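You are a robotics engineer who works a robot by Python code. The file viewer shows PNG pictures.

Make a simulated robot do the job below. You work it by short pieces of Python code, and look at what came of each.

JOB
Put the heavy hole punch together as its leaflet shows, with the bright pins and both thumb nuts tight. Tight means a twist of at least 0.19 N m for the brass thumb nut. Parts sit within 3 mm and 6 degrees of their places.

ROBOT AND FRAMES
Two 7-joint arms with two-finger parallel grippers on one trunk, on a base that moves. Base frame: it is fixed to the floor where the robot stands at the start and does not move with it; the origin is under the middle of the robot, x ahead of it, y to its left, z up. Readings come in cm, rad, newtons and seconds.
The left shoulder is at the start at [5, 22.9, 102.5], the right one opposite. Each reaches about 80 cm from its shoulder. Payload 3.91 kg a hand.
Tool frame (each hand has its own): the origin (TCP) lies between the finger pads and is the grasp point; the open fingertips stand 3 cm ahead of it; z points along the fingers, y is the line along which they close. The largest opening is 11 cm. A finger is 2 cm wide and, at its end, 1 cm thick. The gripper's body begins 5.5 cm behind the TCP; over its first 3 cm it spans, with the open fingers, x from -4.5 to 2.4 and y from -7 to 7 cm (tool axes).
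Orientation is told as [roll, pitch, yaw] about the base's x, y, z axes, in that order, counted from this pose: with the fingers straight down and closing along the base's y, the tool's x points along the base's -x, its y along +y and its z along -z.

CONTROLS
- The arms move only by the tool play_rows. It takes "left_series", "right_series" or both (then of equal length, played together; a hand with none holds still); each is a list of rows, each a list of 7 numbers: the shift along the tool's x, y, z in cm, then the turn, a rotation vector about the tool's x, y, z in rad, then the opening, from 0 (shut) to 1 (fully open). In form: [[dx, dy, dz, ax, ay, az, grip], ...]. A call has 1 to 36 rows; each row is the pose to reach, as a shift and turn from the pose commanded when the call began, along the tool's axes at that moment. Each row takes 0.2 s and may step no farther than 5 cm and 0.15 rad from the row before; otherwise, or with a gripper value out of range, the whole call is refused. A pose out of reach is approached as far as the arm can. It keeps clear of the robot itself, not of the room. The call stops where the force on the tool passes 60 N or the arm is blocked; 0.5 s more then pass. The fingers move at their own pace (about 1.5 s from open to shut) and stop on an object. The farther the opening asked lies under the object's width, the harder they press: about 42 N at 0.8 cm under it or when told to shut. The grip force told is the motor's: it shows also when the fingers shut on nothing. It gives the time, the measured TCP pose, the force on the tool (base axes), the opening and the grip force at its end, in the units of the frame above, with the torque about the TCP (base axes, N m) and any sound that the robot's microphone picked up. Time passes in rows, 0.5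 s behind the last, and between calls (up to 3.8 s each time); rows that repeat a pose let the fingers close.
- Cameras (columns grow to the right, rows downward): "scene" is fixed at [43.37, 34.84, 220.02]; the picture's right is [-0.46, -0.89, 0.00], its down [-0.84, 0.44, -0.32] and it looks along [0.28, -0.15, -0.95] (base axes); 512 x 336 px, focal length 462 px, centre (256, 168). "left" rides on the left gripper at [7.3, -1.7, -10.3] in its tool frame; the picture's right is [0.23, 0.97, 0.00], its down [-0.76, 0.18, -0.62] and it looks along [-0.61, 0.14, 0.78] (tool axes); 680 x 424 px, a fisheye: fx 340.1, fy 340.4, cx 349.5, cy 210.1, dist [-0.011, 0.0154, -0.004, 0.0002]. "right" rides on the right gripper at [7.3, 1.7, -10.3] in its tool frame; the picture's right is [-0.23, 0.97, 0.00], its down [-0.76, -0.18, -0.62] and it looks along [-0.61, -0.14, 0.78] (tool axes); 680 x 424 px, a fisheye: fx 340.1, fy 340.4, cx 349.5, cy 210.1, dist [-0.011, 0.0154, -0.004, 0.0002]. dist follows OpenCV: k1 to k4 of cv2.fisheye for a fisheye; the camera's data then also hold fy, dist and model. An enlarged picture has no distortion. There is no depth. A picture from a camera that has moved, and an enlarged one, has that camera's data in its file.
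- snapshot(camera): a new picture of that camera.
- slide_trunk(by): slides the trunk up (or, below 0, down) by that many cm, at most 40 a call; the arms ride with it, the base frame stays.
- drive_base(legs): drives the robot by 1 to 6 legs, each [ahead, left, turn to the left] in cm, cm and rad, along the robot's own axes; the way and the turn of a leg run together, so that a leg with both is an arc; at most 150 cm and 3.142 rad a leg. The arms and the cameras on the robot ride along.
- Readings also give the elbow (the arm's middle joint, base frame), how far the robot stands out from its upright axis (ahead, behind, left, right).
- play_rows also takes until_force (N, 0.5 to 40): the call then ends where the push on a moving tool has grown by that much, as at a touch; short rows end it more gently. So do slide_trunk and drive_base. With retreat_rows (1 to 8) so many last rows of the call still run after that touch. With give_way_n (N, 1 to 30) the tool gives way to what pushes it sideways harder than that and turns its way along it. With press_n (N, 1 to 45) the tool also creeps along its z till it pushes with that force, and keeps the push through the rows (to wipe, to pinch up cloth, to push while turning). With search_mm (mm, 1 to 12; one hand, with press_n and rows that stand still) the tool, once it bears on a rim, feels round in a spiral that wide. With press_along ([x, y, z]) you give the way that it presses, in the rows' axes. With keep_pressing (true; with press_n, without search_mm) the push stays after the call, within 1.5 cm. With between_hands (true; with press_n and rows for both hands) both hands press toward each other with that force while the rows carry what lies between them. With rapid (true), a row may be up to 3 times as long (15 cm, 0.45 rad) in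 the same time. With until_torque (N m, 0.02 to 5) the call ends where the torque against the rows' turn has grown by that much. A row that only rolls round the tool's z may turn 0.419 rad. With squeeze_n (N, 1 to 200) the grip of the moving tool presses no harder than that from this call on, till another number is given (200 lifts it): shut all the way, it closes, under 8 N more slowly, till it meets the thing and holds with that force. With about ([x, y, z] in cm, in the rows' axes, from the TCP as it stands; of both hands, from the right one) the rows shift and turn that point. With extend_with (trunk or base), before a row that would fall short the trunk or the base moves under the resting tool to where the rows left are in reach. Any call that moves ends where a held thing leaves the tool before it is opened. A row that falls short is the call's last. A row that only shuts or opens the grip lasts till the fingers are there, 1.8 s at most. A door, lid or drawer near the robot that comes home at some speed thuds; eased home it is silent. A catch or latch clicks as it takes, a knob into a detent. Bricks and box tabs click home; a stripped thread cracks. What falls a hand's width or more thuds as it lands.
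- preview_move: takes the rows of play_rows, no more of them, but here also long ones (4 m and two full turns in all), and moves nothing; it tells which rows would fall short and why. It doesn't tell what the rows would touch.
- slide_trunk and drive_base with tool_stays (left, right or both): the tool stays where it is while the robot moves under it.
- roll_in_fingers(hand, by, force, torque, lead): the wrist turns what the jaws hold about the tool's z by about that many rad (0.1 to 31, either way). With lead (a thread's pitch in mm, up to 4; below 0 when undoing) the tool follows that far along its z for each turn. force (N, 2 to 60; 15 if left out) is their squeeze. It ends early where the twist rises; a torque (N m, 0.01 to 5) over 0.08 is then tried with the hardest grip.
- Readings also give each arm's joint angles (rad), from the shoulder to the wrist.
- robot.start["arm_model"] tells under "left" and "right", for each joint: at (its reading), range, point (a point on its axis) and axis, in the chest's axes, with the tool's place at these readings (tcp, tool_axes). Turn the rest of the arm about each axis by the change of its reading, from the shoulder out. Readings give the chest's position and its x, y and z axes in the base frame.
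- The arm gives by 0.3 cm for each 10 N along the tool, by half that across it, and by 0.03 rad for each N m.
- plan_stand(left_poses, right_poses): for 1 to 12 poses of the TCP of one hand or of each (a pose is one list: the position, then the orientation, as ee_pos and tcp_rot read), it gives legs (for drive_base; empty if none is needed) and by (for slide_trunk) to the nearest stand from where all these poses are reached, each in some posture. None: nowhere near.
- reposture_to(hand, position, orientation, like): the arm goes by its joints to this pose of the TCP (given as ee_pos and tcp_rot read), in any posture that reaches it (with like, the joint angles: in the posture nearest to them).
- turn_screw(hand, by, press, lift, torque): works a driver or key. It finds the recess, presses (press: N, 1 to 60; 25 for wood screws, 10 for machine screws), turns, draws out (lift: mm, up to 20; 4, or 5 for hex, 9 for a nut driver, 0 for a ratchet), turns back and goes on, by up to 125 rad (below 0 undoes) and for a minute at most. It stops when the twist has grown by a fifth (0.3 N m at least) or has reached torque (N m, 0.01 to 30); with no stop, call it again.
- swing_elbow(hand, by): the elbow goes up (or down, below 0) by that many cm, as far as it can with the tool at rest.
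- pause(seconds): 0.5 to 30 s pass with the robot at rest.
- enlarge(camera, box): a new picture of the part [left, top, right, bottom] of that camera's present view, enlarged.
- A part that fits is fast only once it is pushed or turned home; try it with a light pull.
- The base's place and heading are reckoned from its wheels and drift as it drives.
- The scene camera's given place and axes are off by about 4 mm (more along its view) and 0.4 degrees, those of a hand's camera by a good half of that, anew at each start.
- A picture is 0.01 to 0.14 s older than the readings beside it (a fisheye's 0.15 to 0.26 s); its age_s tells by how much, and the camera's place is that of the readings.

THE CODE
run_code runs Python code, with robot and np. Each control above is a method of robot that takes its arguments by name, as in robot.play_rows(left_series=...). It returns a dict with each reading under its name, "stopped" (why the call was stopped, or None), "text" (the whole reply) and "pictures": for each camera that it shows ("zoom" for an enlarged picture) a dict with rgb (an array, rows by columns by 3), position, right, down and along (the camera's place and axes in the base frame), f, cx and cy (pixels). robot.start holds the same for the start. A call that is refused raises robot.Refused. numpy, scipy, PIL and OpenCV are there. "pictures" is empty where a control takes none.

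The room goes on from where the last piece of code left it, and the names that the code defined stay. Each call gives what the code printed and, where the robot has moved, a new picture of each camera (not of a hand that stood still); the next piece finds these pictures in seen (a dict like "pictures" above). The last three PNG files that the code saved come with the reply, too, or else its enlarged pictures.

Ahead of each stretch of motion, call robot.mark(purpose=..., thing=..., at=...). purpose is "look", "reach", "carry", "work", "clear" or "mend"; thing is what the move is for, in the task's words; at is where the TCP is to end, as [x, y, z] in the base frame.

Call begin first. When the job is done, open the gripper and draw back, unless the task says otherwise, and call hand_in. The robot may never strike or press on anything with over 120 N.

Request:
begin()

```text
The code runs in /workdir/runs/start0.
time_s: 0.0
left_ee_pos: [47.99, 32.12, 110.59]
left_tcp_rot: [0.001, 0.0, 0.001]
left_ft_force: [-0.4, 0.5, -0.3]
left_wrist_torque: [-0.02, 0.0, 0.05]
left_width: 10.99
left_gripper_force: 0.0
left_joint angles: [2.22, 0.796, -1.716, 1.264, -1.222, 2.011, -2.628]
left_elbow: [23.61, 43.55, 116.1]
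right_ee_pos: [40.38, -10.09, 109.5]
right_tcp_rot: [0.001, 0.003, 0.0]
right_ft_force: [0.3, 0.1, -0.4]
right_wrist_torque: [0.0, 0.01, 0.0]
right_width: 11.03
right_gripper_force: 0.1
right_joint angles: [2.004, 0.468, -1.293, 1.583, -1.138, 2.011, -1.873]
right_elbow: [30.7, -34.99, 115.22]
trunk travel left (down, up): [-24.5, 25.8]
robot x, y, heading: [0.05, 0.26, -0.005]
stands out: [52.6, 29.5, 50.0, 41.9]
chest position: [-0.09, 0.09, 102.58]
chest axes: [[1.0, 0.0, 0.0], [0.0, 1.0, 0.0], [0.0, 0.0, 1.0]]
at 0 s; pictures: scene, right, left
```

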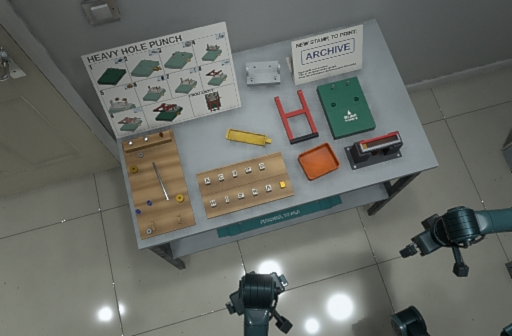

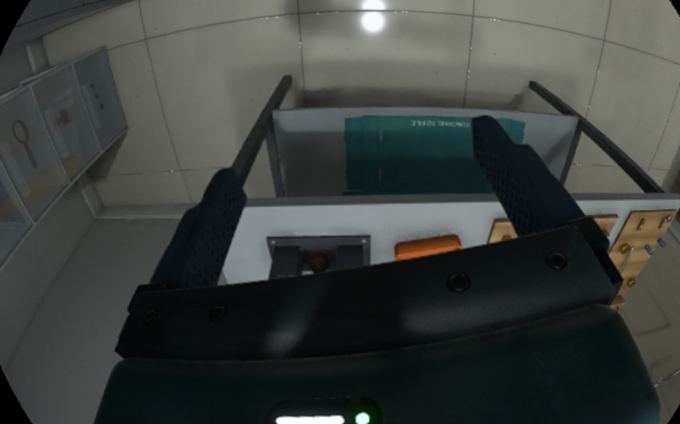

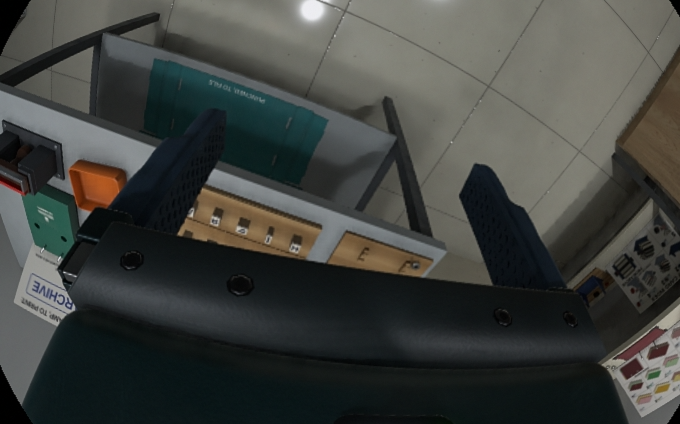

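```python
from PIL import Image
import os
print(os.getcwd())
def zoom(cam, box, name):
    r = robot.enlarge(camera=cam, box=box)
    p = r['pictures']['zoom']
    Image.fromarray(p['rgb']).save(name)
    return p
p=zoom('scene',[75,15,250,145],'leaf.png')
print(p['rgb'].shape, {k:v for k,v in p.items() if k!='rgb'})
p=zoom('scene',[110,120,210,250],'parts.png')
p=zoom('scene',[215,50,420,190],'parts2.png')
print(robot.start.keys())
print(robot.start['arm_model'])
```

```text
/workdir/runs/start0
(336, 512, 3) {'position': array([ 43.37,  34.84, 220.02]), 'right': array([-0.4618, -0.887 ,  0.    ]), 'down': array([-0.8417,  0.4381, -0.3157]), 'along': array([ 0.28  , -0.1458, -0.9489]), 'f': 1193.0, 'cx': 497.7, 'cy': 395.4, 'age_s': 0.07}
dict_keys(['stopped', 'text', 'time_s', 'left_ee_pos', 'left_tcp_rot', 'left_ft_force', 'left_wrist_torque', 'left_width', 'left_gripper_force', 'left_joint angles', 'left_elbow', 'right_ee_pos', 'right_tcp_rot', 'right_ft_force', 'right_wrist_torque', 'right_width', 'right_gripper_force', 'right_joint angles', 'right_elbow', 'trunk travel left (down, up)', 'robot x, y, heading', 'stands out', 'chest position', 'chest axes', 'pictures', 'arm_model'])
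{'left': {'at': [2.22006, 0.79517, -1.71618, 1.26309, -1.22225, 2.00992, -2.62794], 'range': [[-1.15192, 2.96706], [-0.40143, 2.56563], [-2.56563, 2.56563], [0.03491, 2.51327], [-2.86234, 2.86234], [-2.00713, 2.00713], [-3.00197, 3.00197]], 'point': [[5.0, 16.46, 0.0], [5.0, 22.9, 0.0], [10.19, 29.54, 3.94], [23.59, 43.65, 13.75], [31.83, 41.17, 18.45], [47.92, 32.11, 27.12], [47.92, 32.11, 21.62]], 'axis': [[0.0, -1.0, 0.0], [-0.6045, 0.0, 0.7966], [-0.5577, -0.714, -0.4233], [0.5157, 0.1015, -0.8507], [-0.7887, 0.4439, -0.4252], [0.4905, 0.8714, -0.0001], [0.0, 0.0001, 1.0]], 'slides': [False, False, False, False, False, False, False], 'tcp': [47.92, 32.11, 8.12], 'tool_axes': [[-1.0, -0.001, 0.0], [-0.001, 1.0, -0.0001], [0.0, -0.0001, -1.0]]}, 'right': {'at': [2.00311, 0.46722, -1.29364, 1.58232, -1.13726, 2.00992, -1.87204], 'range': [[-1.15192, 2.96706], [-0.40143, 2.56563], [-2.56563, 2.56563], [0.03491, 2.51327], [-2.86234, 2.86234], [-2.00713, 2.00713], [-3.00197, 3.00197]], 'point': [[5.0, -16.46, 0.0], [5.0, -22.9, 0.0], [12.54, -27.09, 3.48], [30.69, -35.15, 12.46], [34.9, -27.73, 17.3], [40.4, -10.11, 25.99], [40.39, -10.11, 20.49]], 'axis': [[0.0, -1.0, 0.0], [0.419, 0.0, -0.908], [0.8107, -0.4504, 0.3741], [-0.5149, -0.2444, 0.8217], [0.2693, 0.8638, 0.4257], [-0.9548, 0.2971, 0.0013], [-0.001, 0.0009, -1.0]], 'slides': [False, False, False, False, False, False, False], 'tcp': [40.38, -10.09, 6.99], 'tool_axes': [[-1.0, 0.0003, 0.001], [0.0003, 1.0, 0.0009], [-0.001, 0.0009, -1.0]]}}
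at 0 s; pictures: leaf.png, parts.png, parts2.png
```

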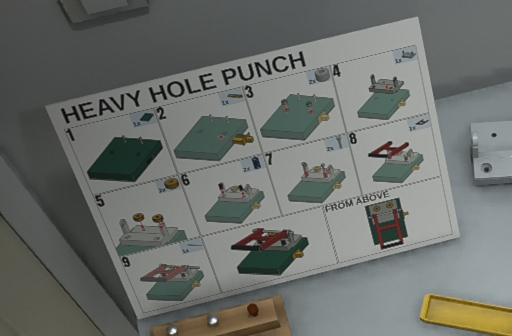

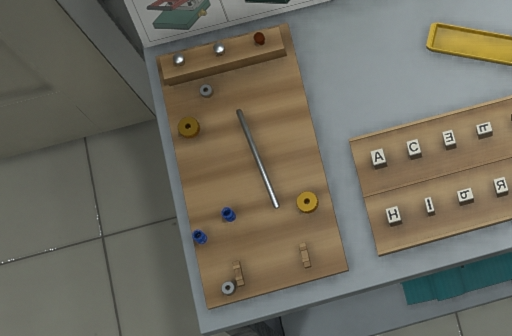

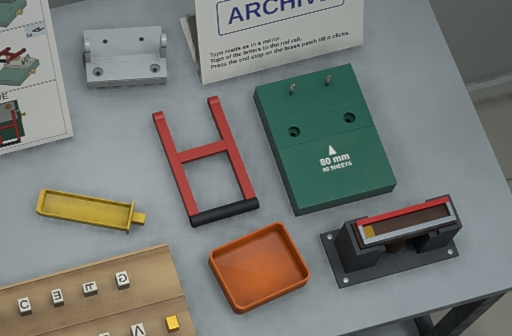

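```python
def up(p,name,s=2):
    im=Image.fromarray(p['rgb']); im=im.resize((im.width*s,im.height*s),Image.LANCZOS); im.save(name)
def zz(cam,box):
    return robot.enlarge(camera=cam, box=box)['pictures']['zoom']
up(zz('scene',[85,48,165,100]),'a.png')
up(zz('scene',[155,32,235,84]),'b.png')
up(zz('scene',[92,72,172,124]),'c.png')
```

```text
at 0 s; pictures: a.png, b.png, c.png
```

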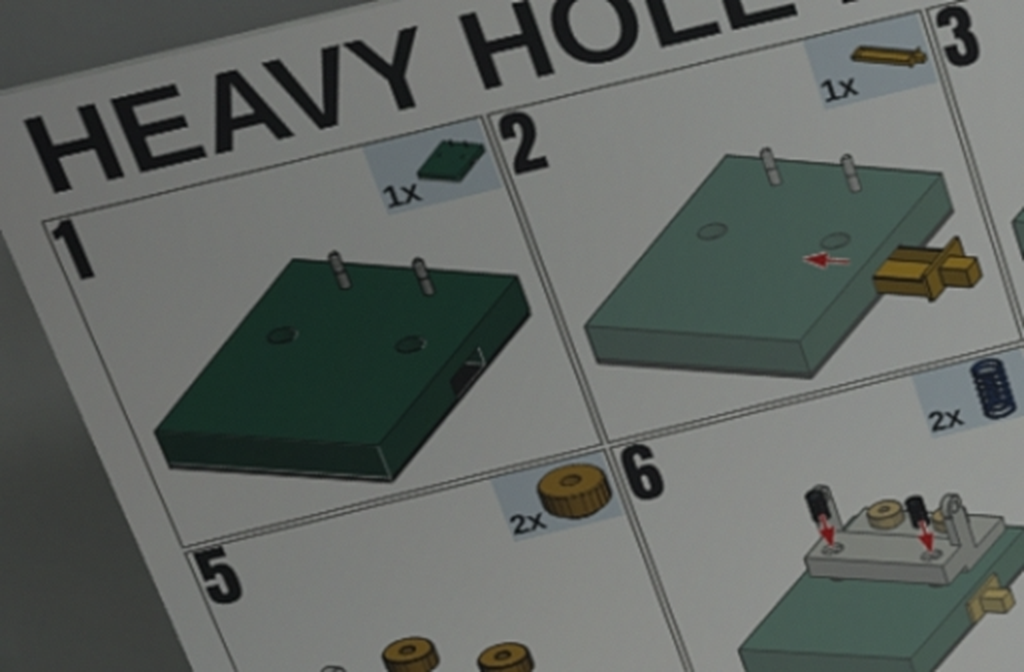

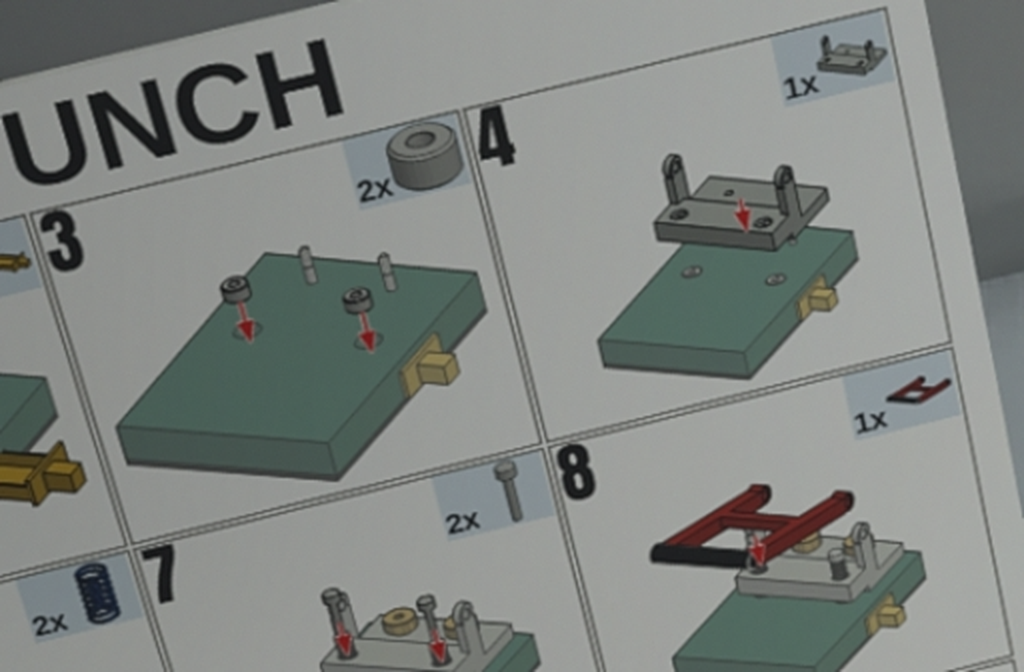

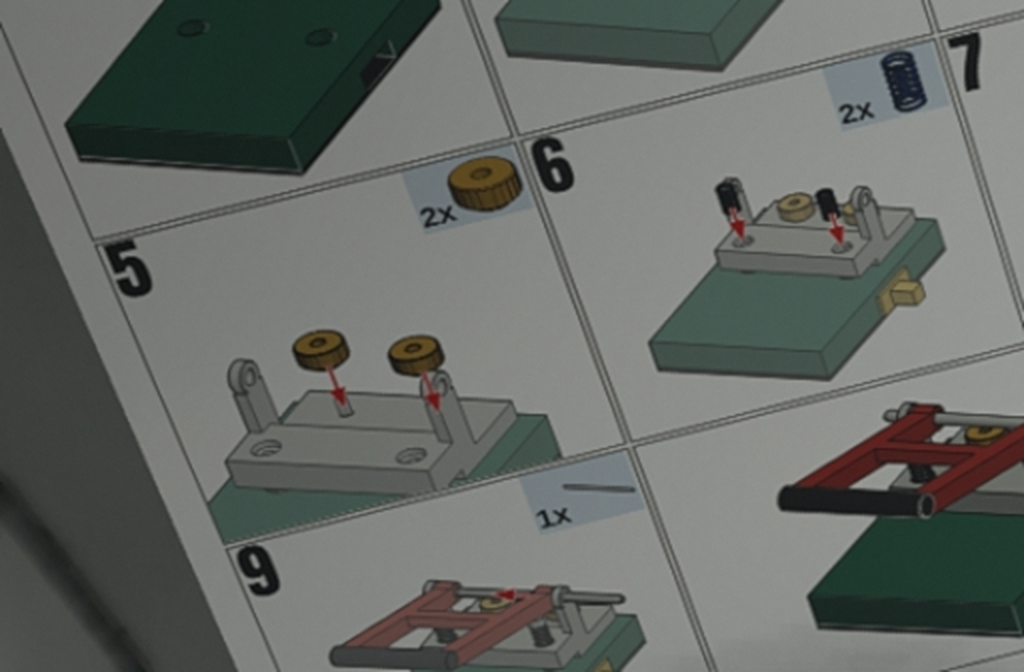

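```python
up(zz('scene',[165,55,245,107]),'a.png')
up(zz('scene',[105,95,185,147]),'b.png')
up(zz('scene',[175,78,245,124]),'c.png')
```

```text
at 0 s; pictures: a.png, b.png, c.png
```

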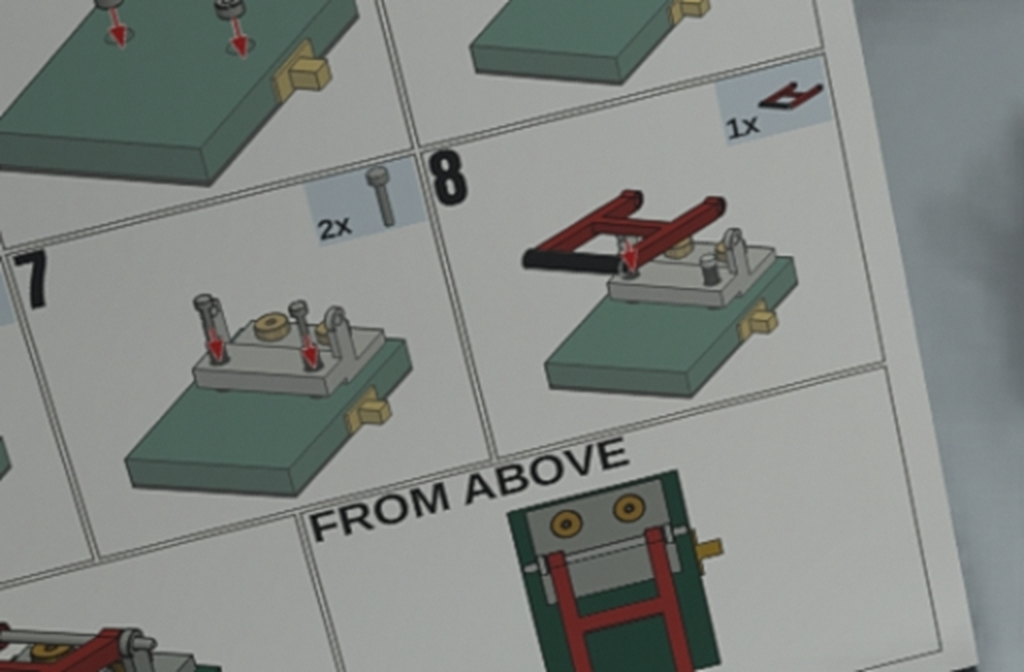

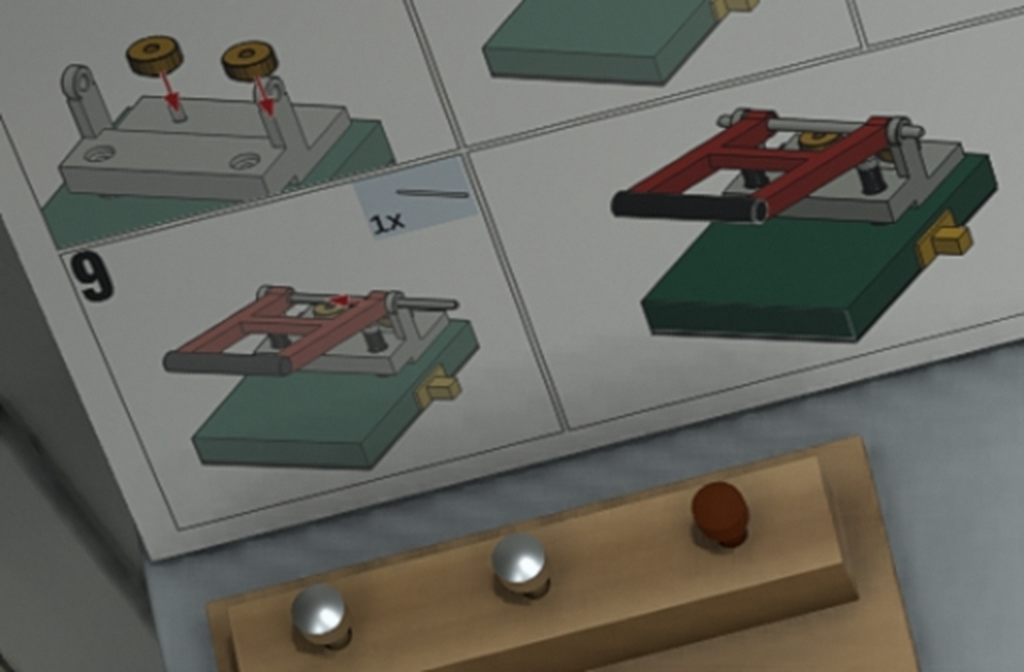

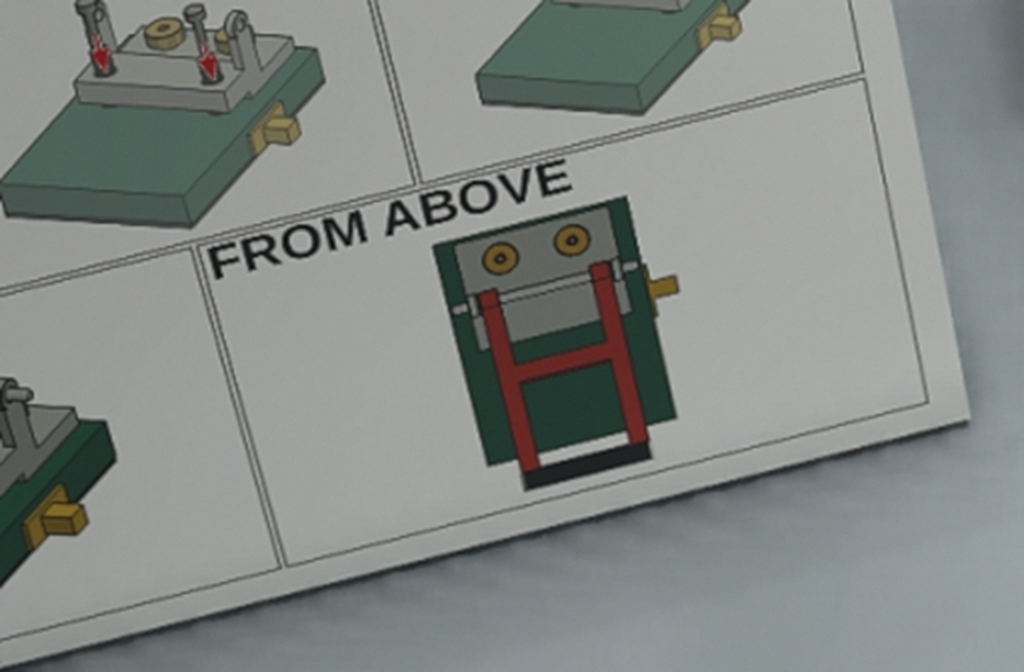

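```python
S={}
def zs(name,box):
    p=zz('scene',box); S[name]=p; up(p,name+'.png'); return p
zs('base',[305,75,395,134+7])
zs('lever',[262,85,342,148])
zs('head',[230,52,295,95])
```

```text
at 0 s; pictures: base.png, lever.png, head.png
```

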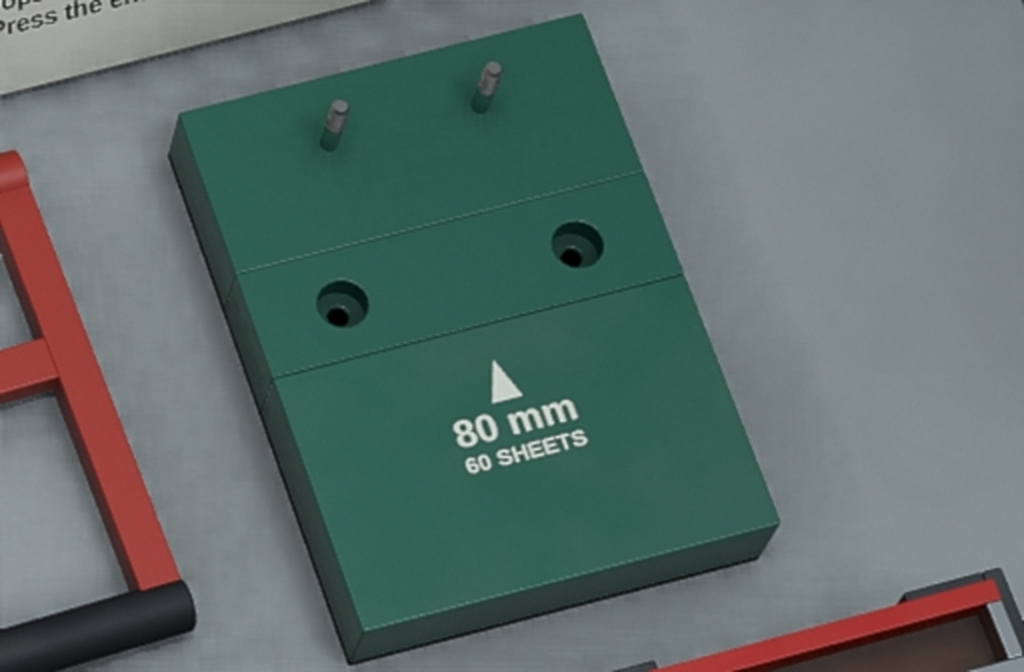

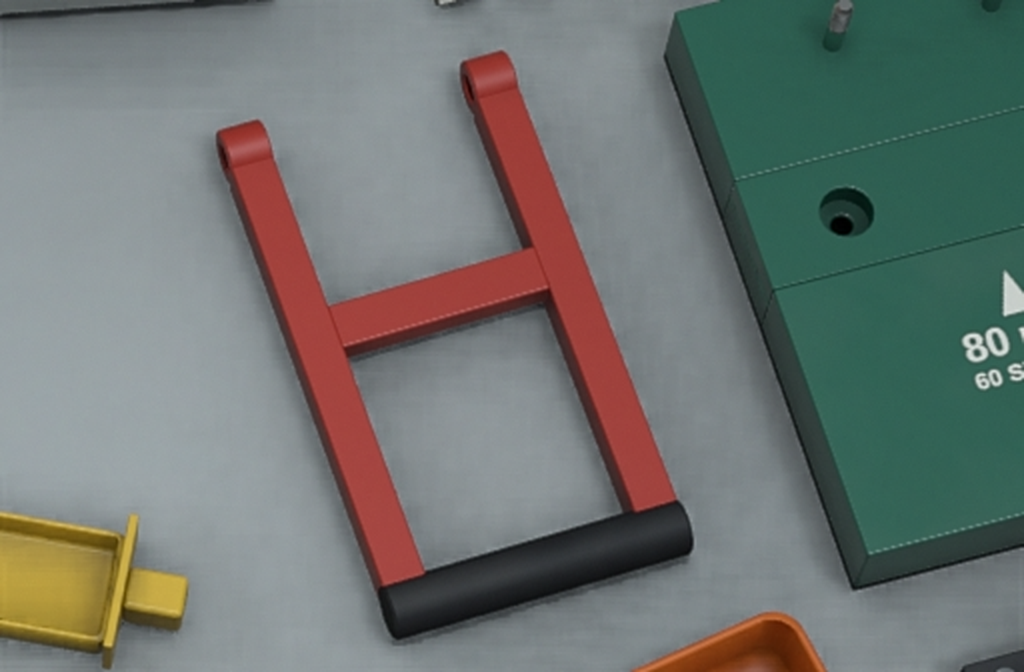

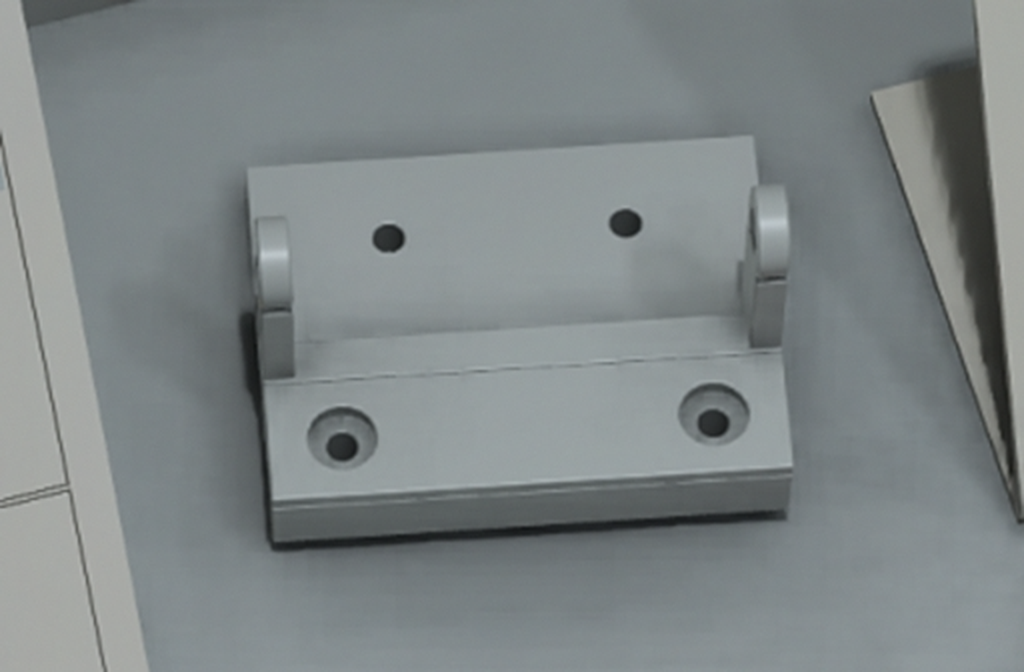

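```python
zs('b1',[115,126,195,178])
zs('b2',[120,186,200,238])
zs('drawer',[215,114,285,160])
```

```text
at 0 s; pictures: b1.png, b2.png, drawer.png
```

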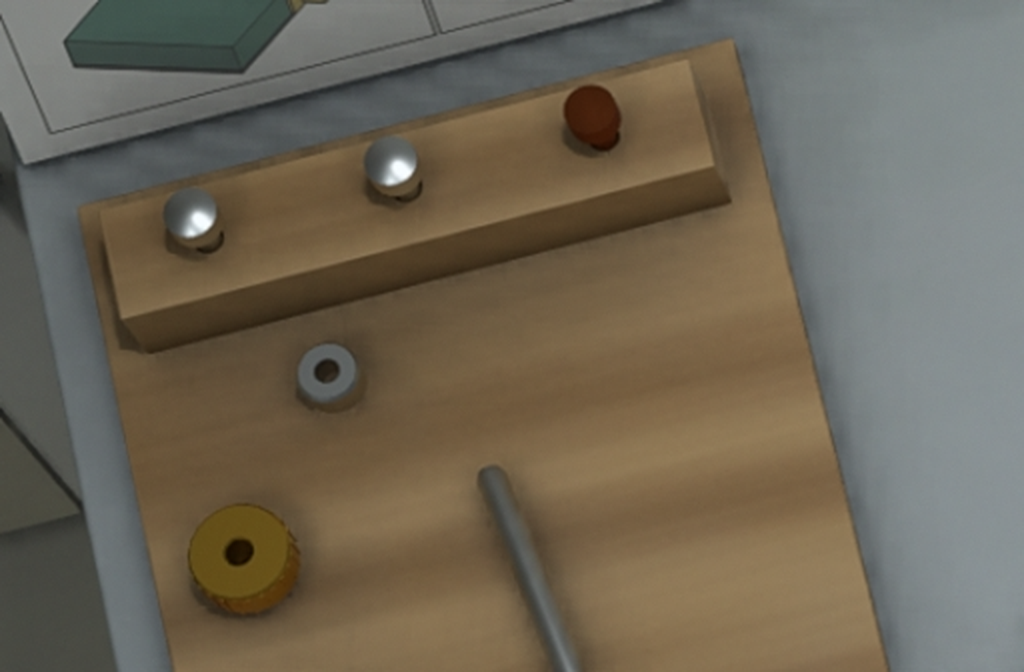

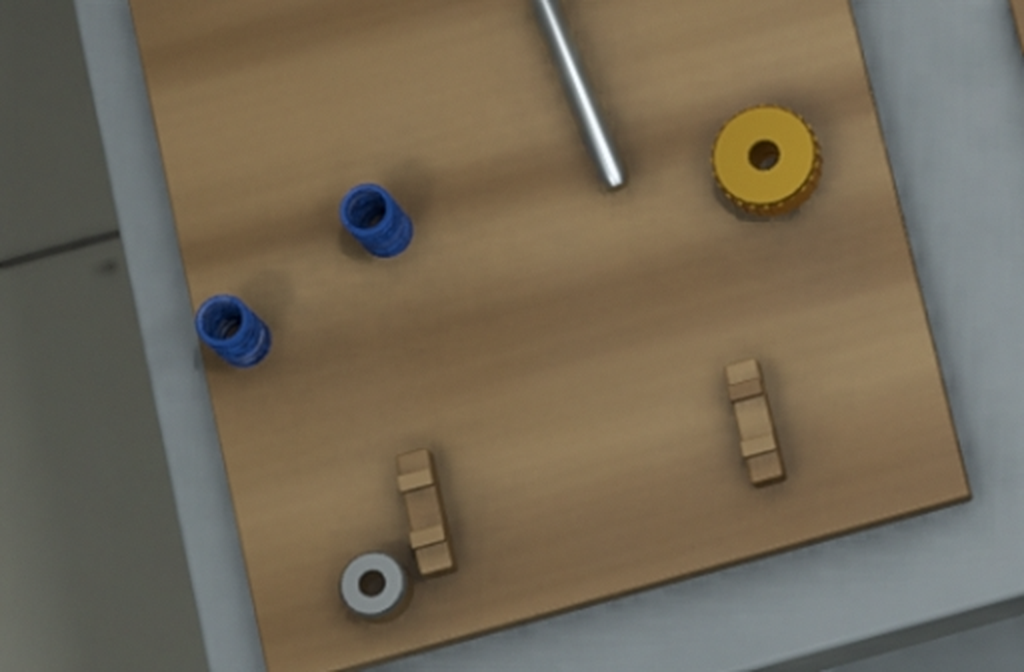

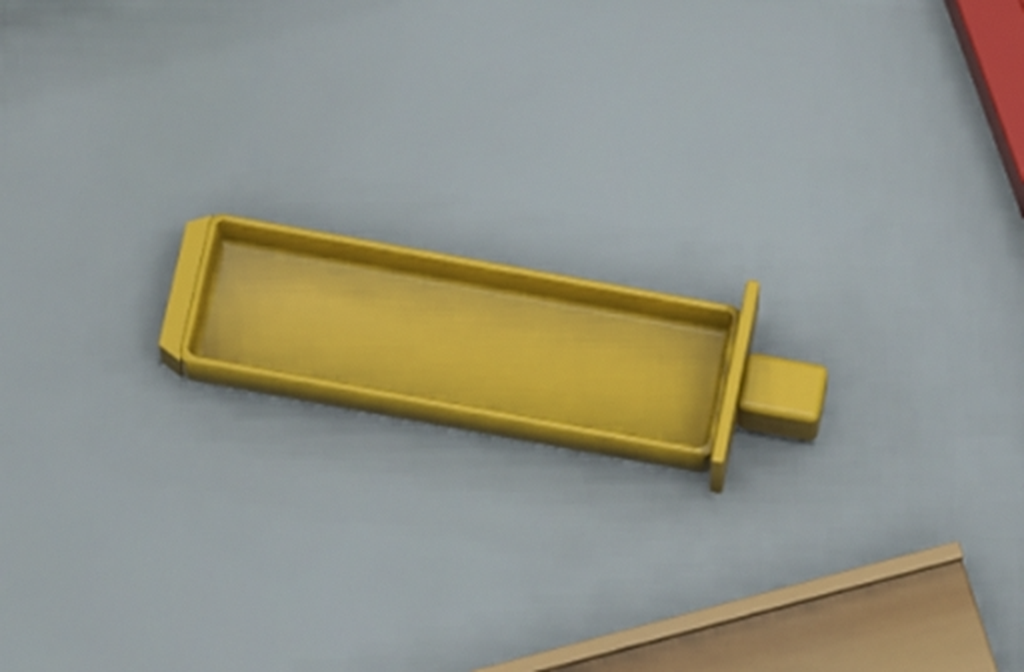

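```python
import cv2
from scipy.spatial.transform import Rotation as Rot
np.set_printoptions(precision=3,suppress=True,linewidth=150)
def ray(p,u,v):
    if p.get('dist') is not None and 'fish' in str(p.get('model','')):
        K=np.array([[p['f'],0,p['cx']],[0,p.get('fy',p['f']),p['cy']],[0,0,1]],float)
        x,y=cv2.fisheye.undistortPoints(np.array([[[u,v]]],float),K,np.array(p['dist'],float))[0,0]
    else:
        x=(u-p['cx'])/p['f']; y=(v-p['cy'])/p.get('fy',p['f'])
    d=np.array(p['along'])+x*np.array(p['right'])+y*np.array(p['down'])
    return np.array(p['position'],float), d/np.linalg.norm(d)
def onz(p,u,v,z):
    o,d=ray(p,u,v); return o+d*(z-o[2])/d[2]
def proj(p,P):
    q=np.array(P,float)-np.array(p['position'])
    c=np.array([q@p['right'],q@p['down'],q@p['along']])
    if p.get('dist') is not None and 'fish' in str(p.get('model','')):
        r=np.hypot(c[0],c[1]); th=np.arctan2(r,c[2]); k=p['dist']
        td=th*(1+k[0]*th**2+k[1]*th**4+k[2]*th**6+k[3]*th**8)
        return np.array([p['cx']+p['f']*td*c[0]/r, p['cy']+p.get('fy',p['f'])*td*c[1]/r])
    return np.array([p['cx']+p['f']*c[0]/c[2], p['cy']+p.get('fy',p['f'])*c[1]/c[2]])
def tri(rays):
    A=np.zeros((3,3));b=np.zeros(3)
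    for o,d in rays:
        M=np.eye(3)-np.outer(d,d);A+=M;b+=M@o
    P=np.linalg.solve(A,b)
    return P,[float(np.linalg.norm(np.cross(P-o,d))) for o,d in rays]
P0=robot.start['pictures']
for c in P0: print(c,{k:v for k,v in P0[c].items() if k!='rgb'})
S['l1']=zz('left',[320,215,460,295]); up(S['l1'],'a.png')
S['r1']=zz('right',[250,200,480,300]); up(S['r1'],'b.png')
S['l2']=zz('left',[0,110,150,270]); up(S['l2'],'c.png')
for n in ['l1','r1','l2']: print(S[n]['rgb'].shape,{k:v for k,v in S[n].items() if k!='rgb'})
```

```text
scene {'position': array([ 43.37,  34.84, 220.02]), 'right': array([-0.462, -0.887,  0.   ]), 'down': array([-0.842,  0.438, -0.316]), 'along': array([ 0.28 , -0.146, -0.949]), 'f': 461.6, 'cx': 256.0, 'cy': 168.0, 'age_s': 0.07}
right {'position': array([ 32.99,  -8.34, 119.76]), 'right': array([0.228, 0.974, 0.001]), 'down': array([ 0.761, -0.178,  0.624]), 'along': array([ 0.607, -0.142, -0.782]), 'f': 340.1, 'cx': 349.5, 'cy': 210.1, 'fy': 340.4, 'dist': array([-0.011,  0.015, -0.004,  0.   ]), 'model': 'fisheye', 'age_s': 0.182}
left {'position': array([ 40.78,  30.46, 120.91]), 'right': array([-0.229,  0.974,  0.002]), 'down': array([0.762, 0.178, 0.623]), 'along': array([ 0.606,  0.144, -0.782]), 'f': 340.1, 'cx': 349.5, 'cy': 210.1, 'fy': 340.4, 'dist': array([-0.011,  0.015, -0.004,  0.   ]), 'model': 'fisheye', 'age_s': 0.195}
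(680, 680, 3) {'position': array([ 40.78,  30.46, 120.91]), 'right': array([-0.229,  0.974,  0.002]), 'down': array([0.762, 0.178, 0.623]), 'along': array([ 0.606,  0.144, -0.782]), 'f': 1567.5, 'cx': 139.2, 'cy': 121.0, 'age_s': 0.195}
(680, 680, 3) {'position': array([ 32.99,  -8.34, 119.76]), 'right': array([0.228, 0.974, 0.001]), 'down': array([ 0.761, -0.178,  0.624]), 'along': array([ 0.607, -0.142, -0.782]), 'f': 939.0, 'cx': 290.1, 'cy': 220.5, 'age_s': 0.182}
(680, 680, 3) {'position': array([ 40.78,  30.46, 120.91]), 'right': array([-0.229,  0.974,  0.002]), 'down': array([0.762, 0.178, 0.623]), 'along': array([ 0.606,  0.144, -0.782]), 'f': 632.0, 'cx': 1101.7, 'cy': 406.5, 'age_s': 0.195}
at 0 s; pictures: a.png, b.png, c.png
```

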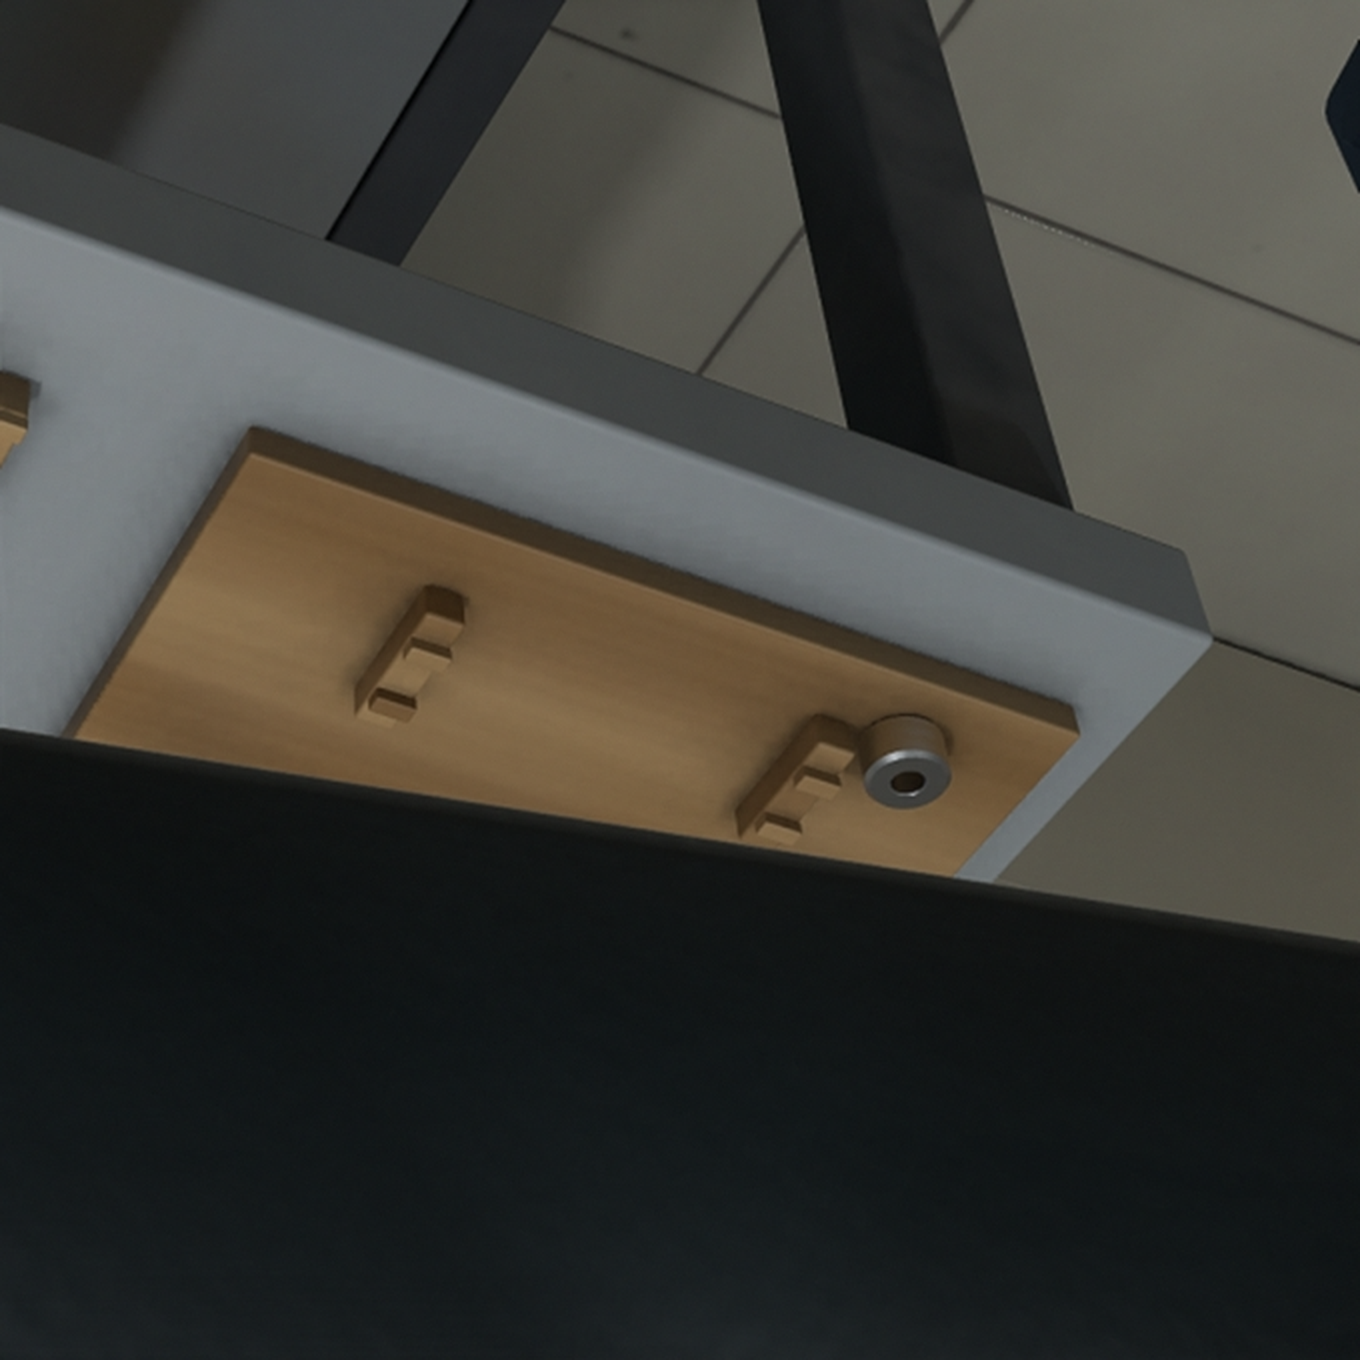

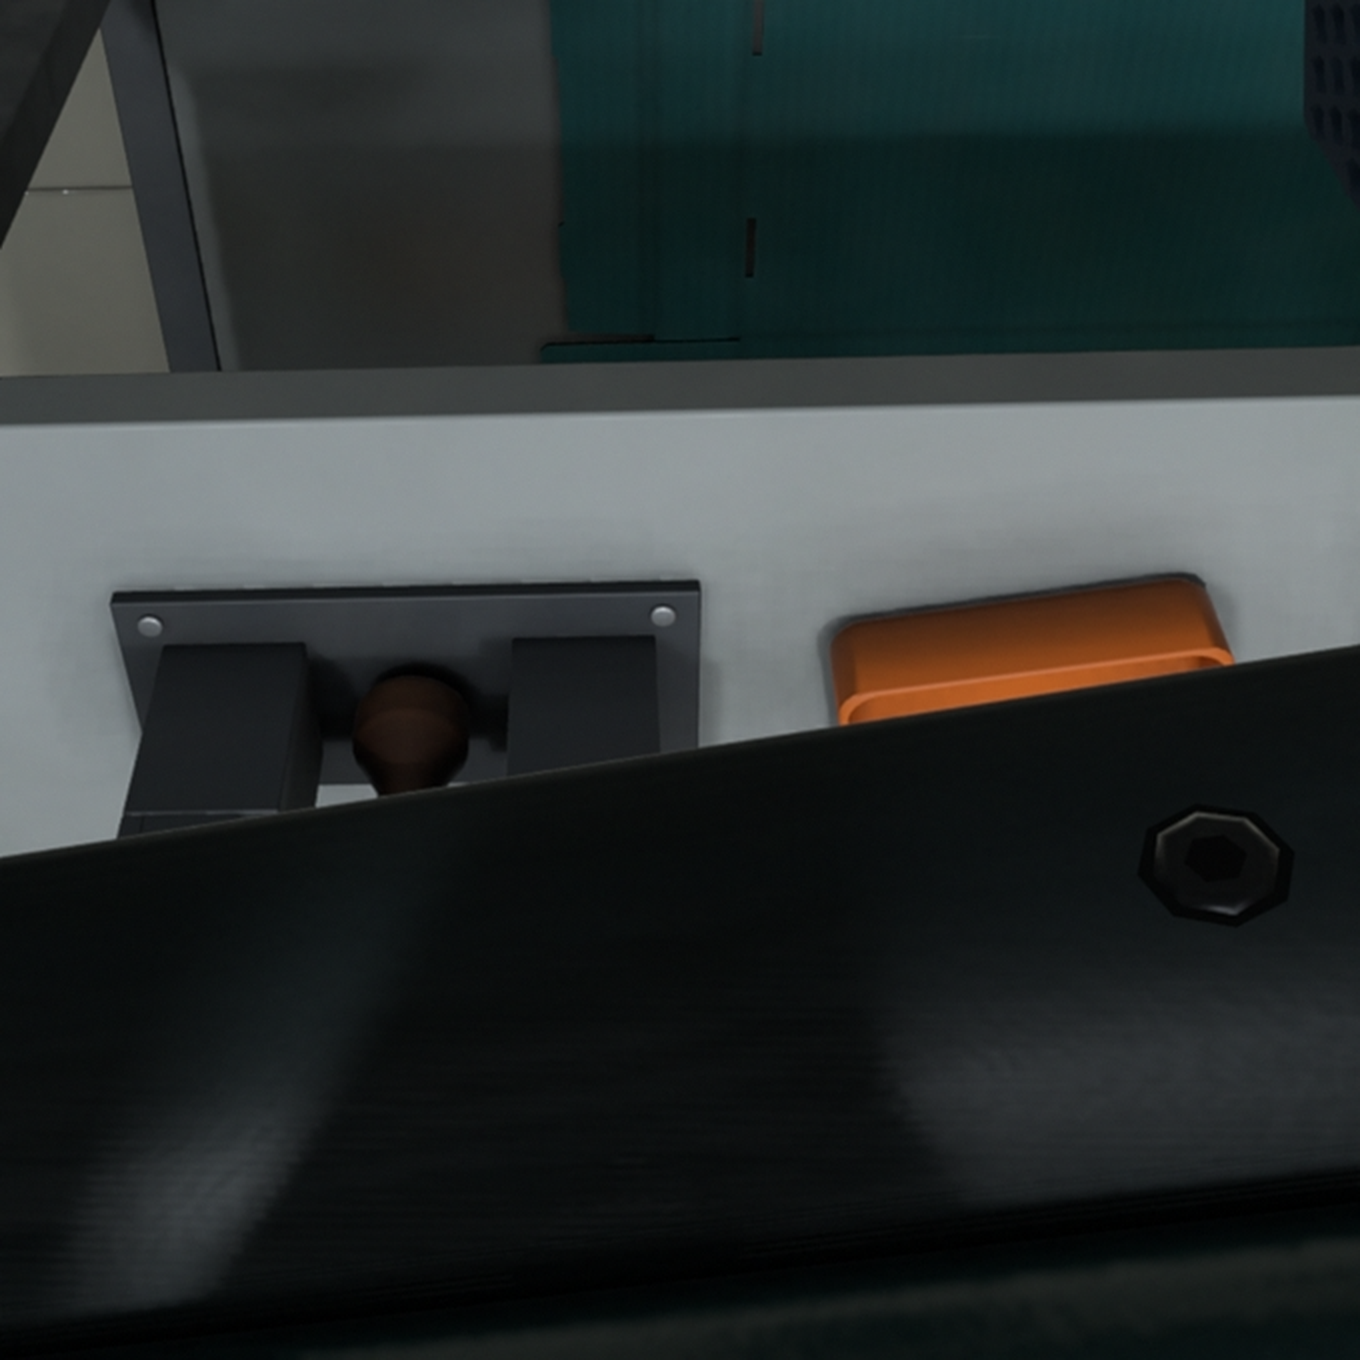

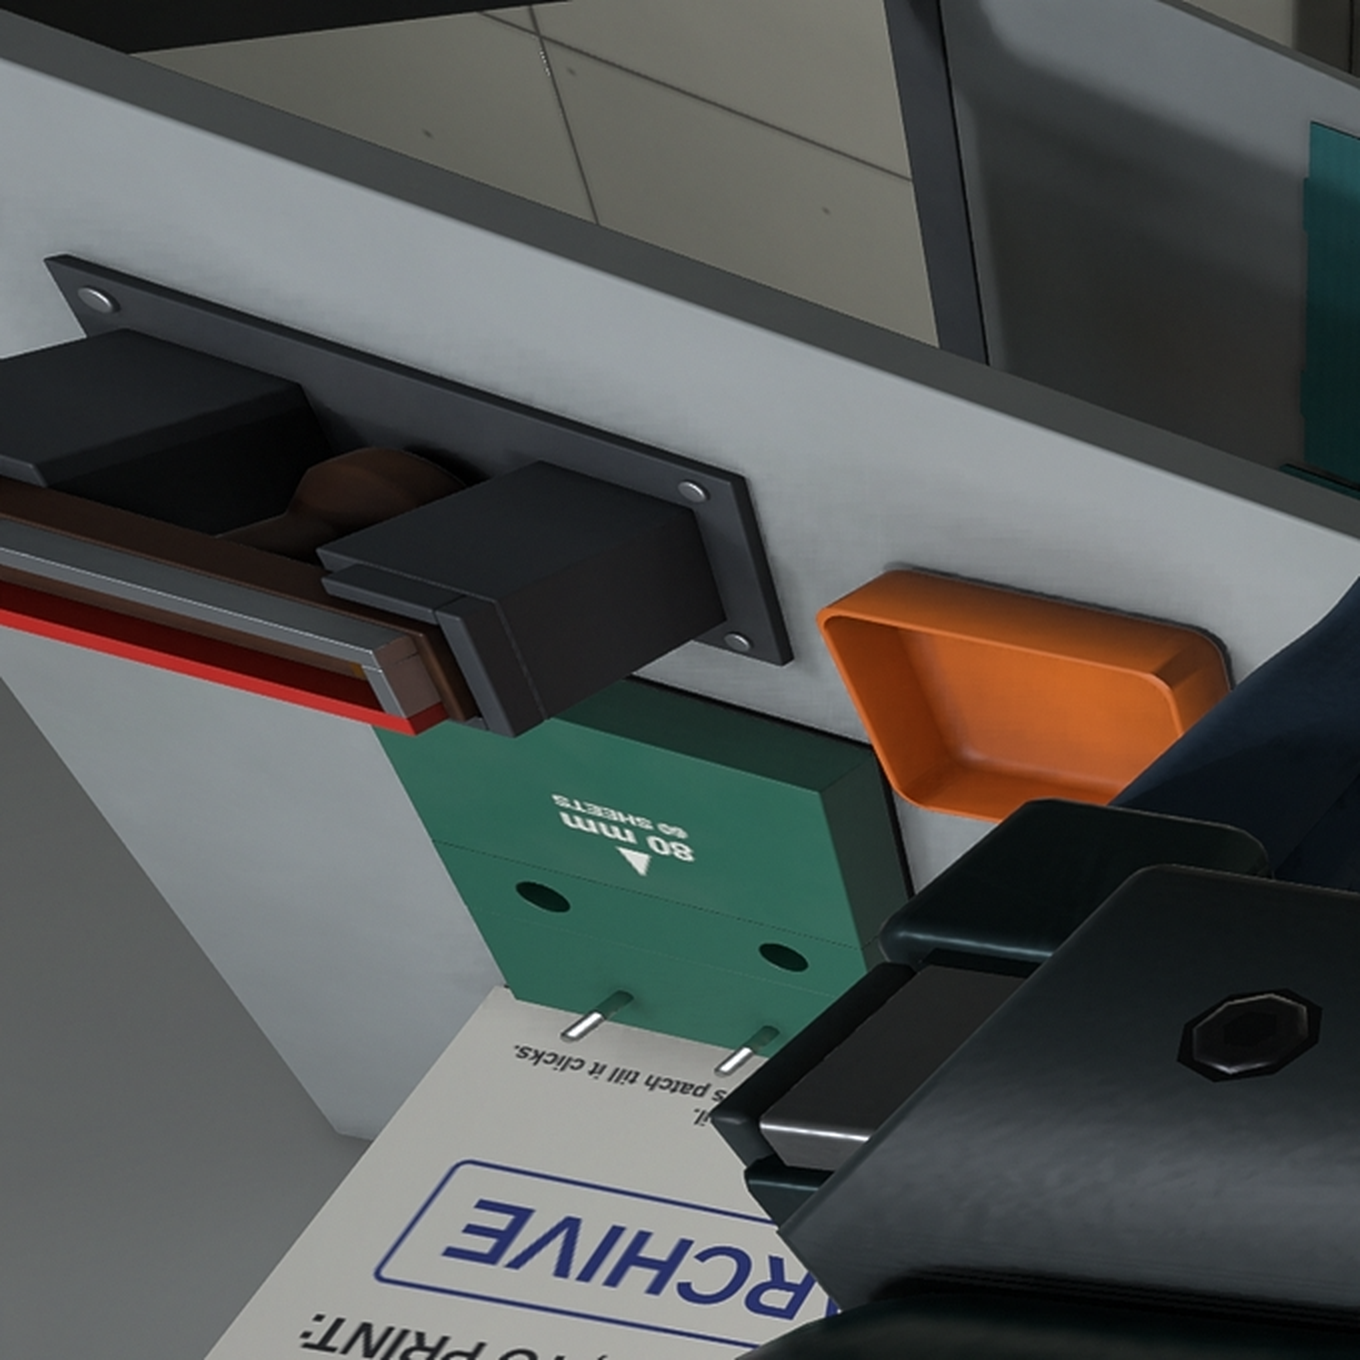

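```python
def R2(n,u,v): return ray(S[n],u/2,v/2)
def Z2(n,u,v,z): return onz(S[n],u/2,v/2,z)
print('die',tri([R2('b2',372,583),R2('l1',906,781)]))
print('boardcorner',tri([R2('b2',969,494),R2('l1',247,454)]))
print('hole L',tri([R2('base',342,304),R2('l2',783,957)]))
print('hole R',tri([R2('base',577,244),R2('l2',543,897)]))
print('stud L',tri([R2('base',340,106),R2('l2',722,1072)]))
print('stud R',tri([R2('base',493,68),R2('l2',568,1036)]))
print('corner FL',tri([R2('base',363,632),R2('l2',821,792)]))
print('stampscrew1',tri([R2('r1',662,616),R2('l2',692,491)]))
print('stampscrew2',tri([R2('r1',150,626),R2('l2',95,300)]))
zs('stamp',[335,122,415,175])
zs('tabL',[112,215,172,255]);zs('tabR',[400,140,460,180])
```

```text
die (array([81.129, 51.74 , 81.649]), [0.2260042420681921, 0.22600424206817965])
boardcorner (array([76.918, 38.304, 80.432]), [0.1398628545201155, 0.13986285452011987])
hole L (array([ 91.355, -18.866,  83.002]), [0.14557111763845132, 0.14557111763843425])
hole R (array([ 89.662, -26.677,  83.041]), [0.15865006659533573, 0.1586500665953056])
stud L (array([ 96.619, -21.446,  85.37 ]), [0.1342226083854289, 0.13422260838544894])
stud R (array([ 95.487, -26.539,  85.375]), [0.18050935272212965, 0.18050935272214474])
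corner FL (array([ 81.274, -13.701,  82.856]), [0.13613573824022007, 0.136135738240223])
stampscrew1 (array([ 69.713, -14.519,  81.124]), [0.012101154434686385, 0.01210115443468744])
stampscrew2 (array([ 66.634, -28.744,  81.316]), [0.015640080325070933, 0.01564008032507715])
at 0 s; pictures: stamp.png, tabL.png, tabR.png
```

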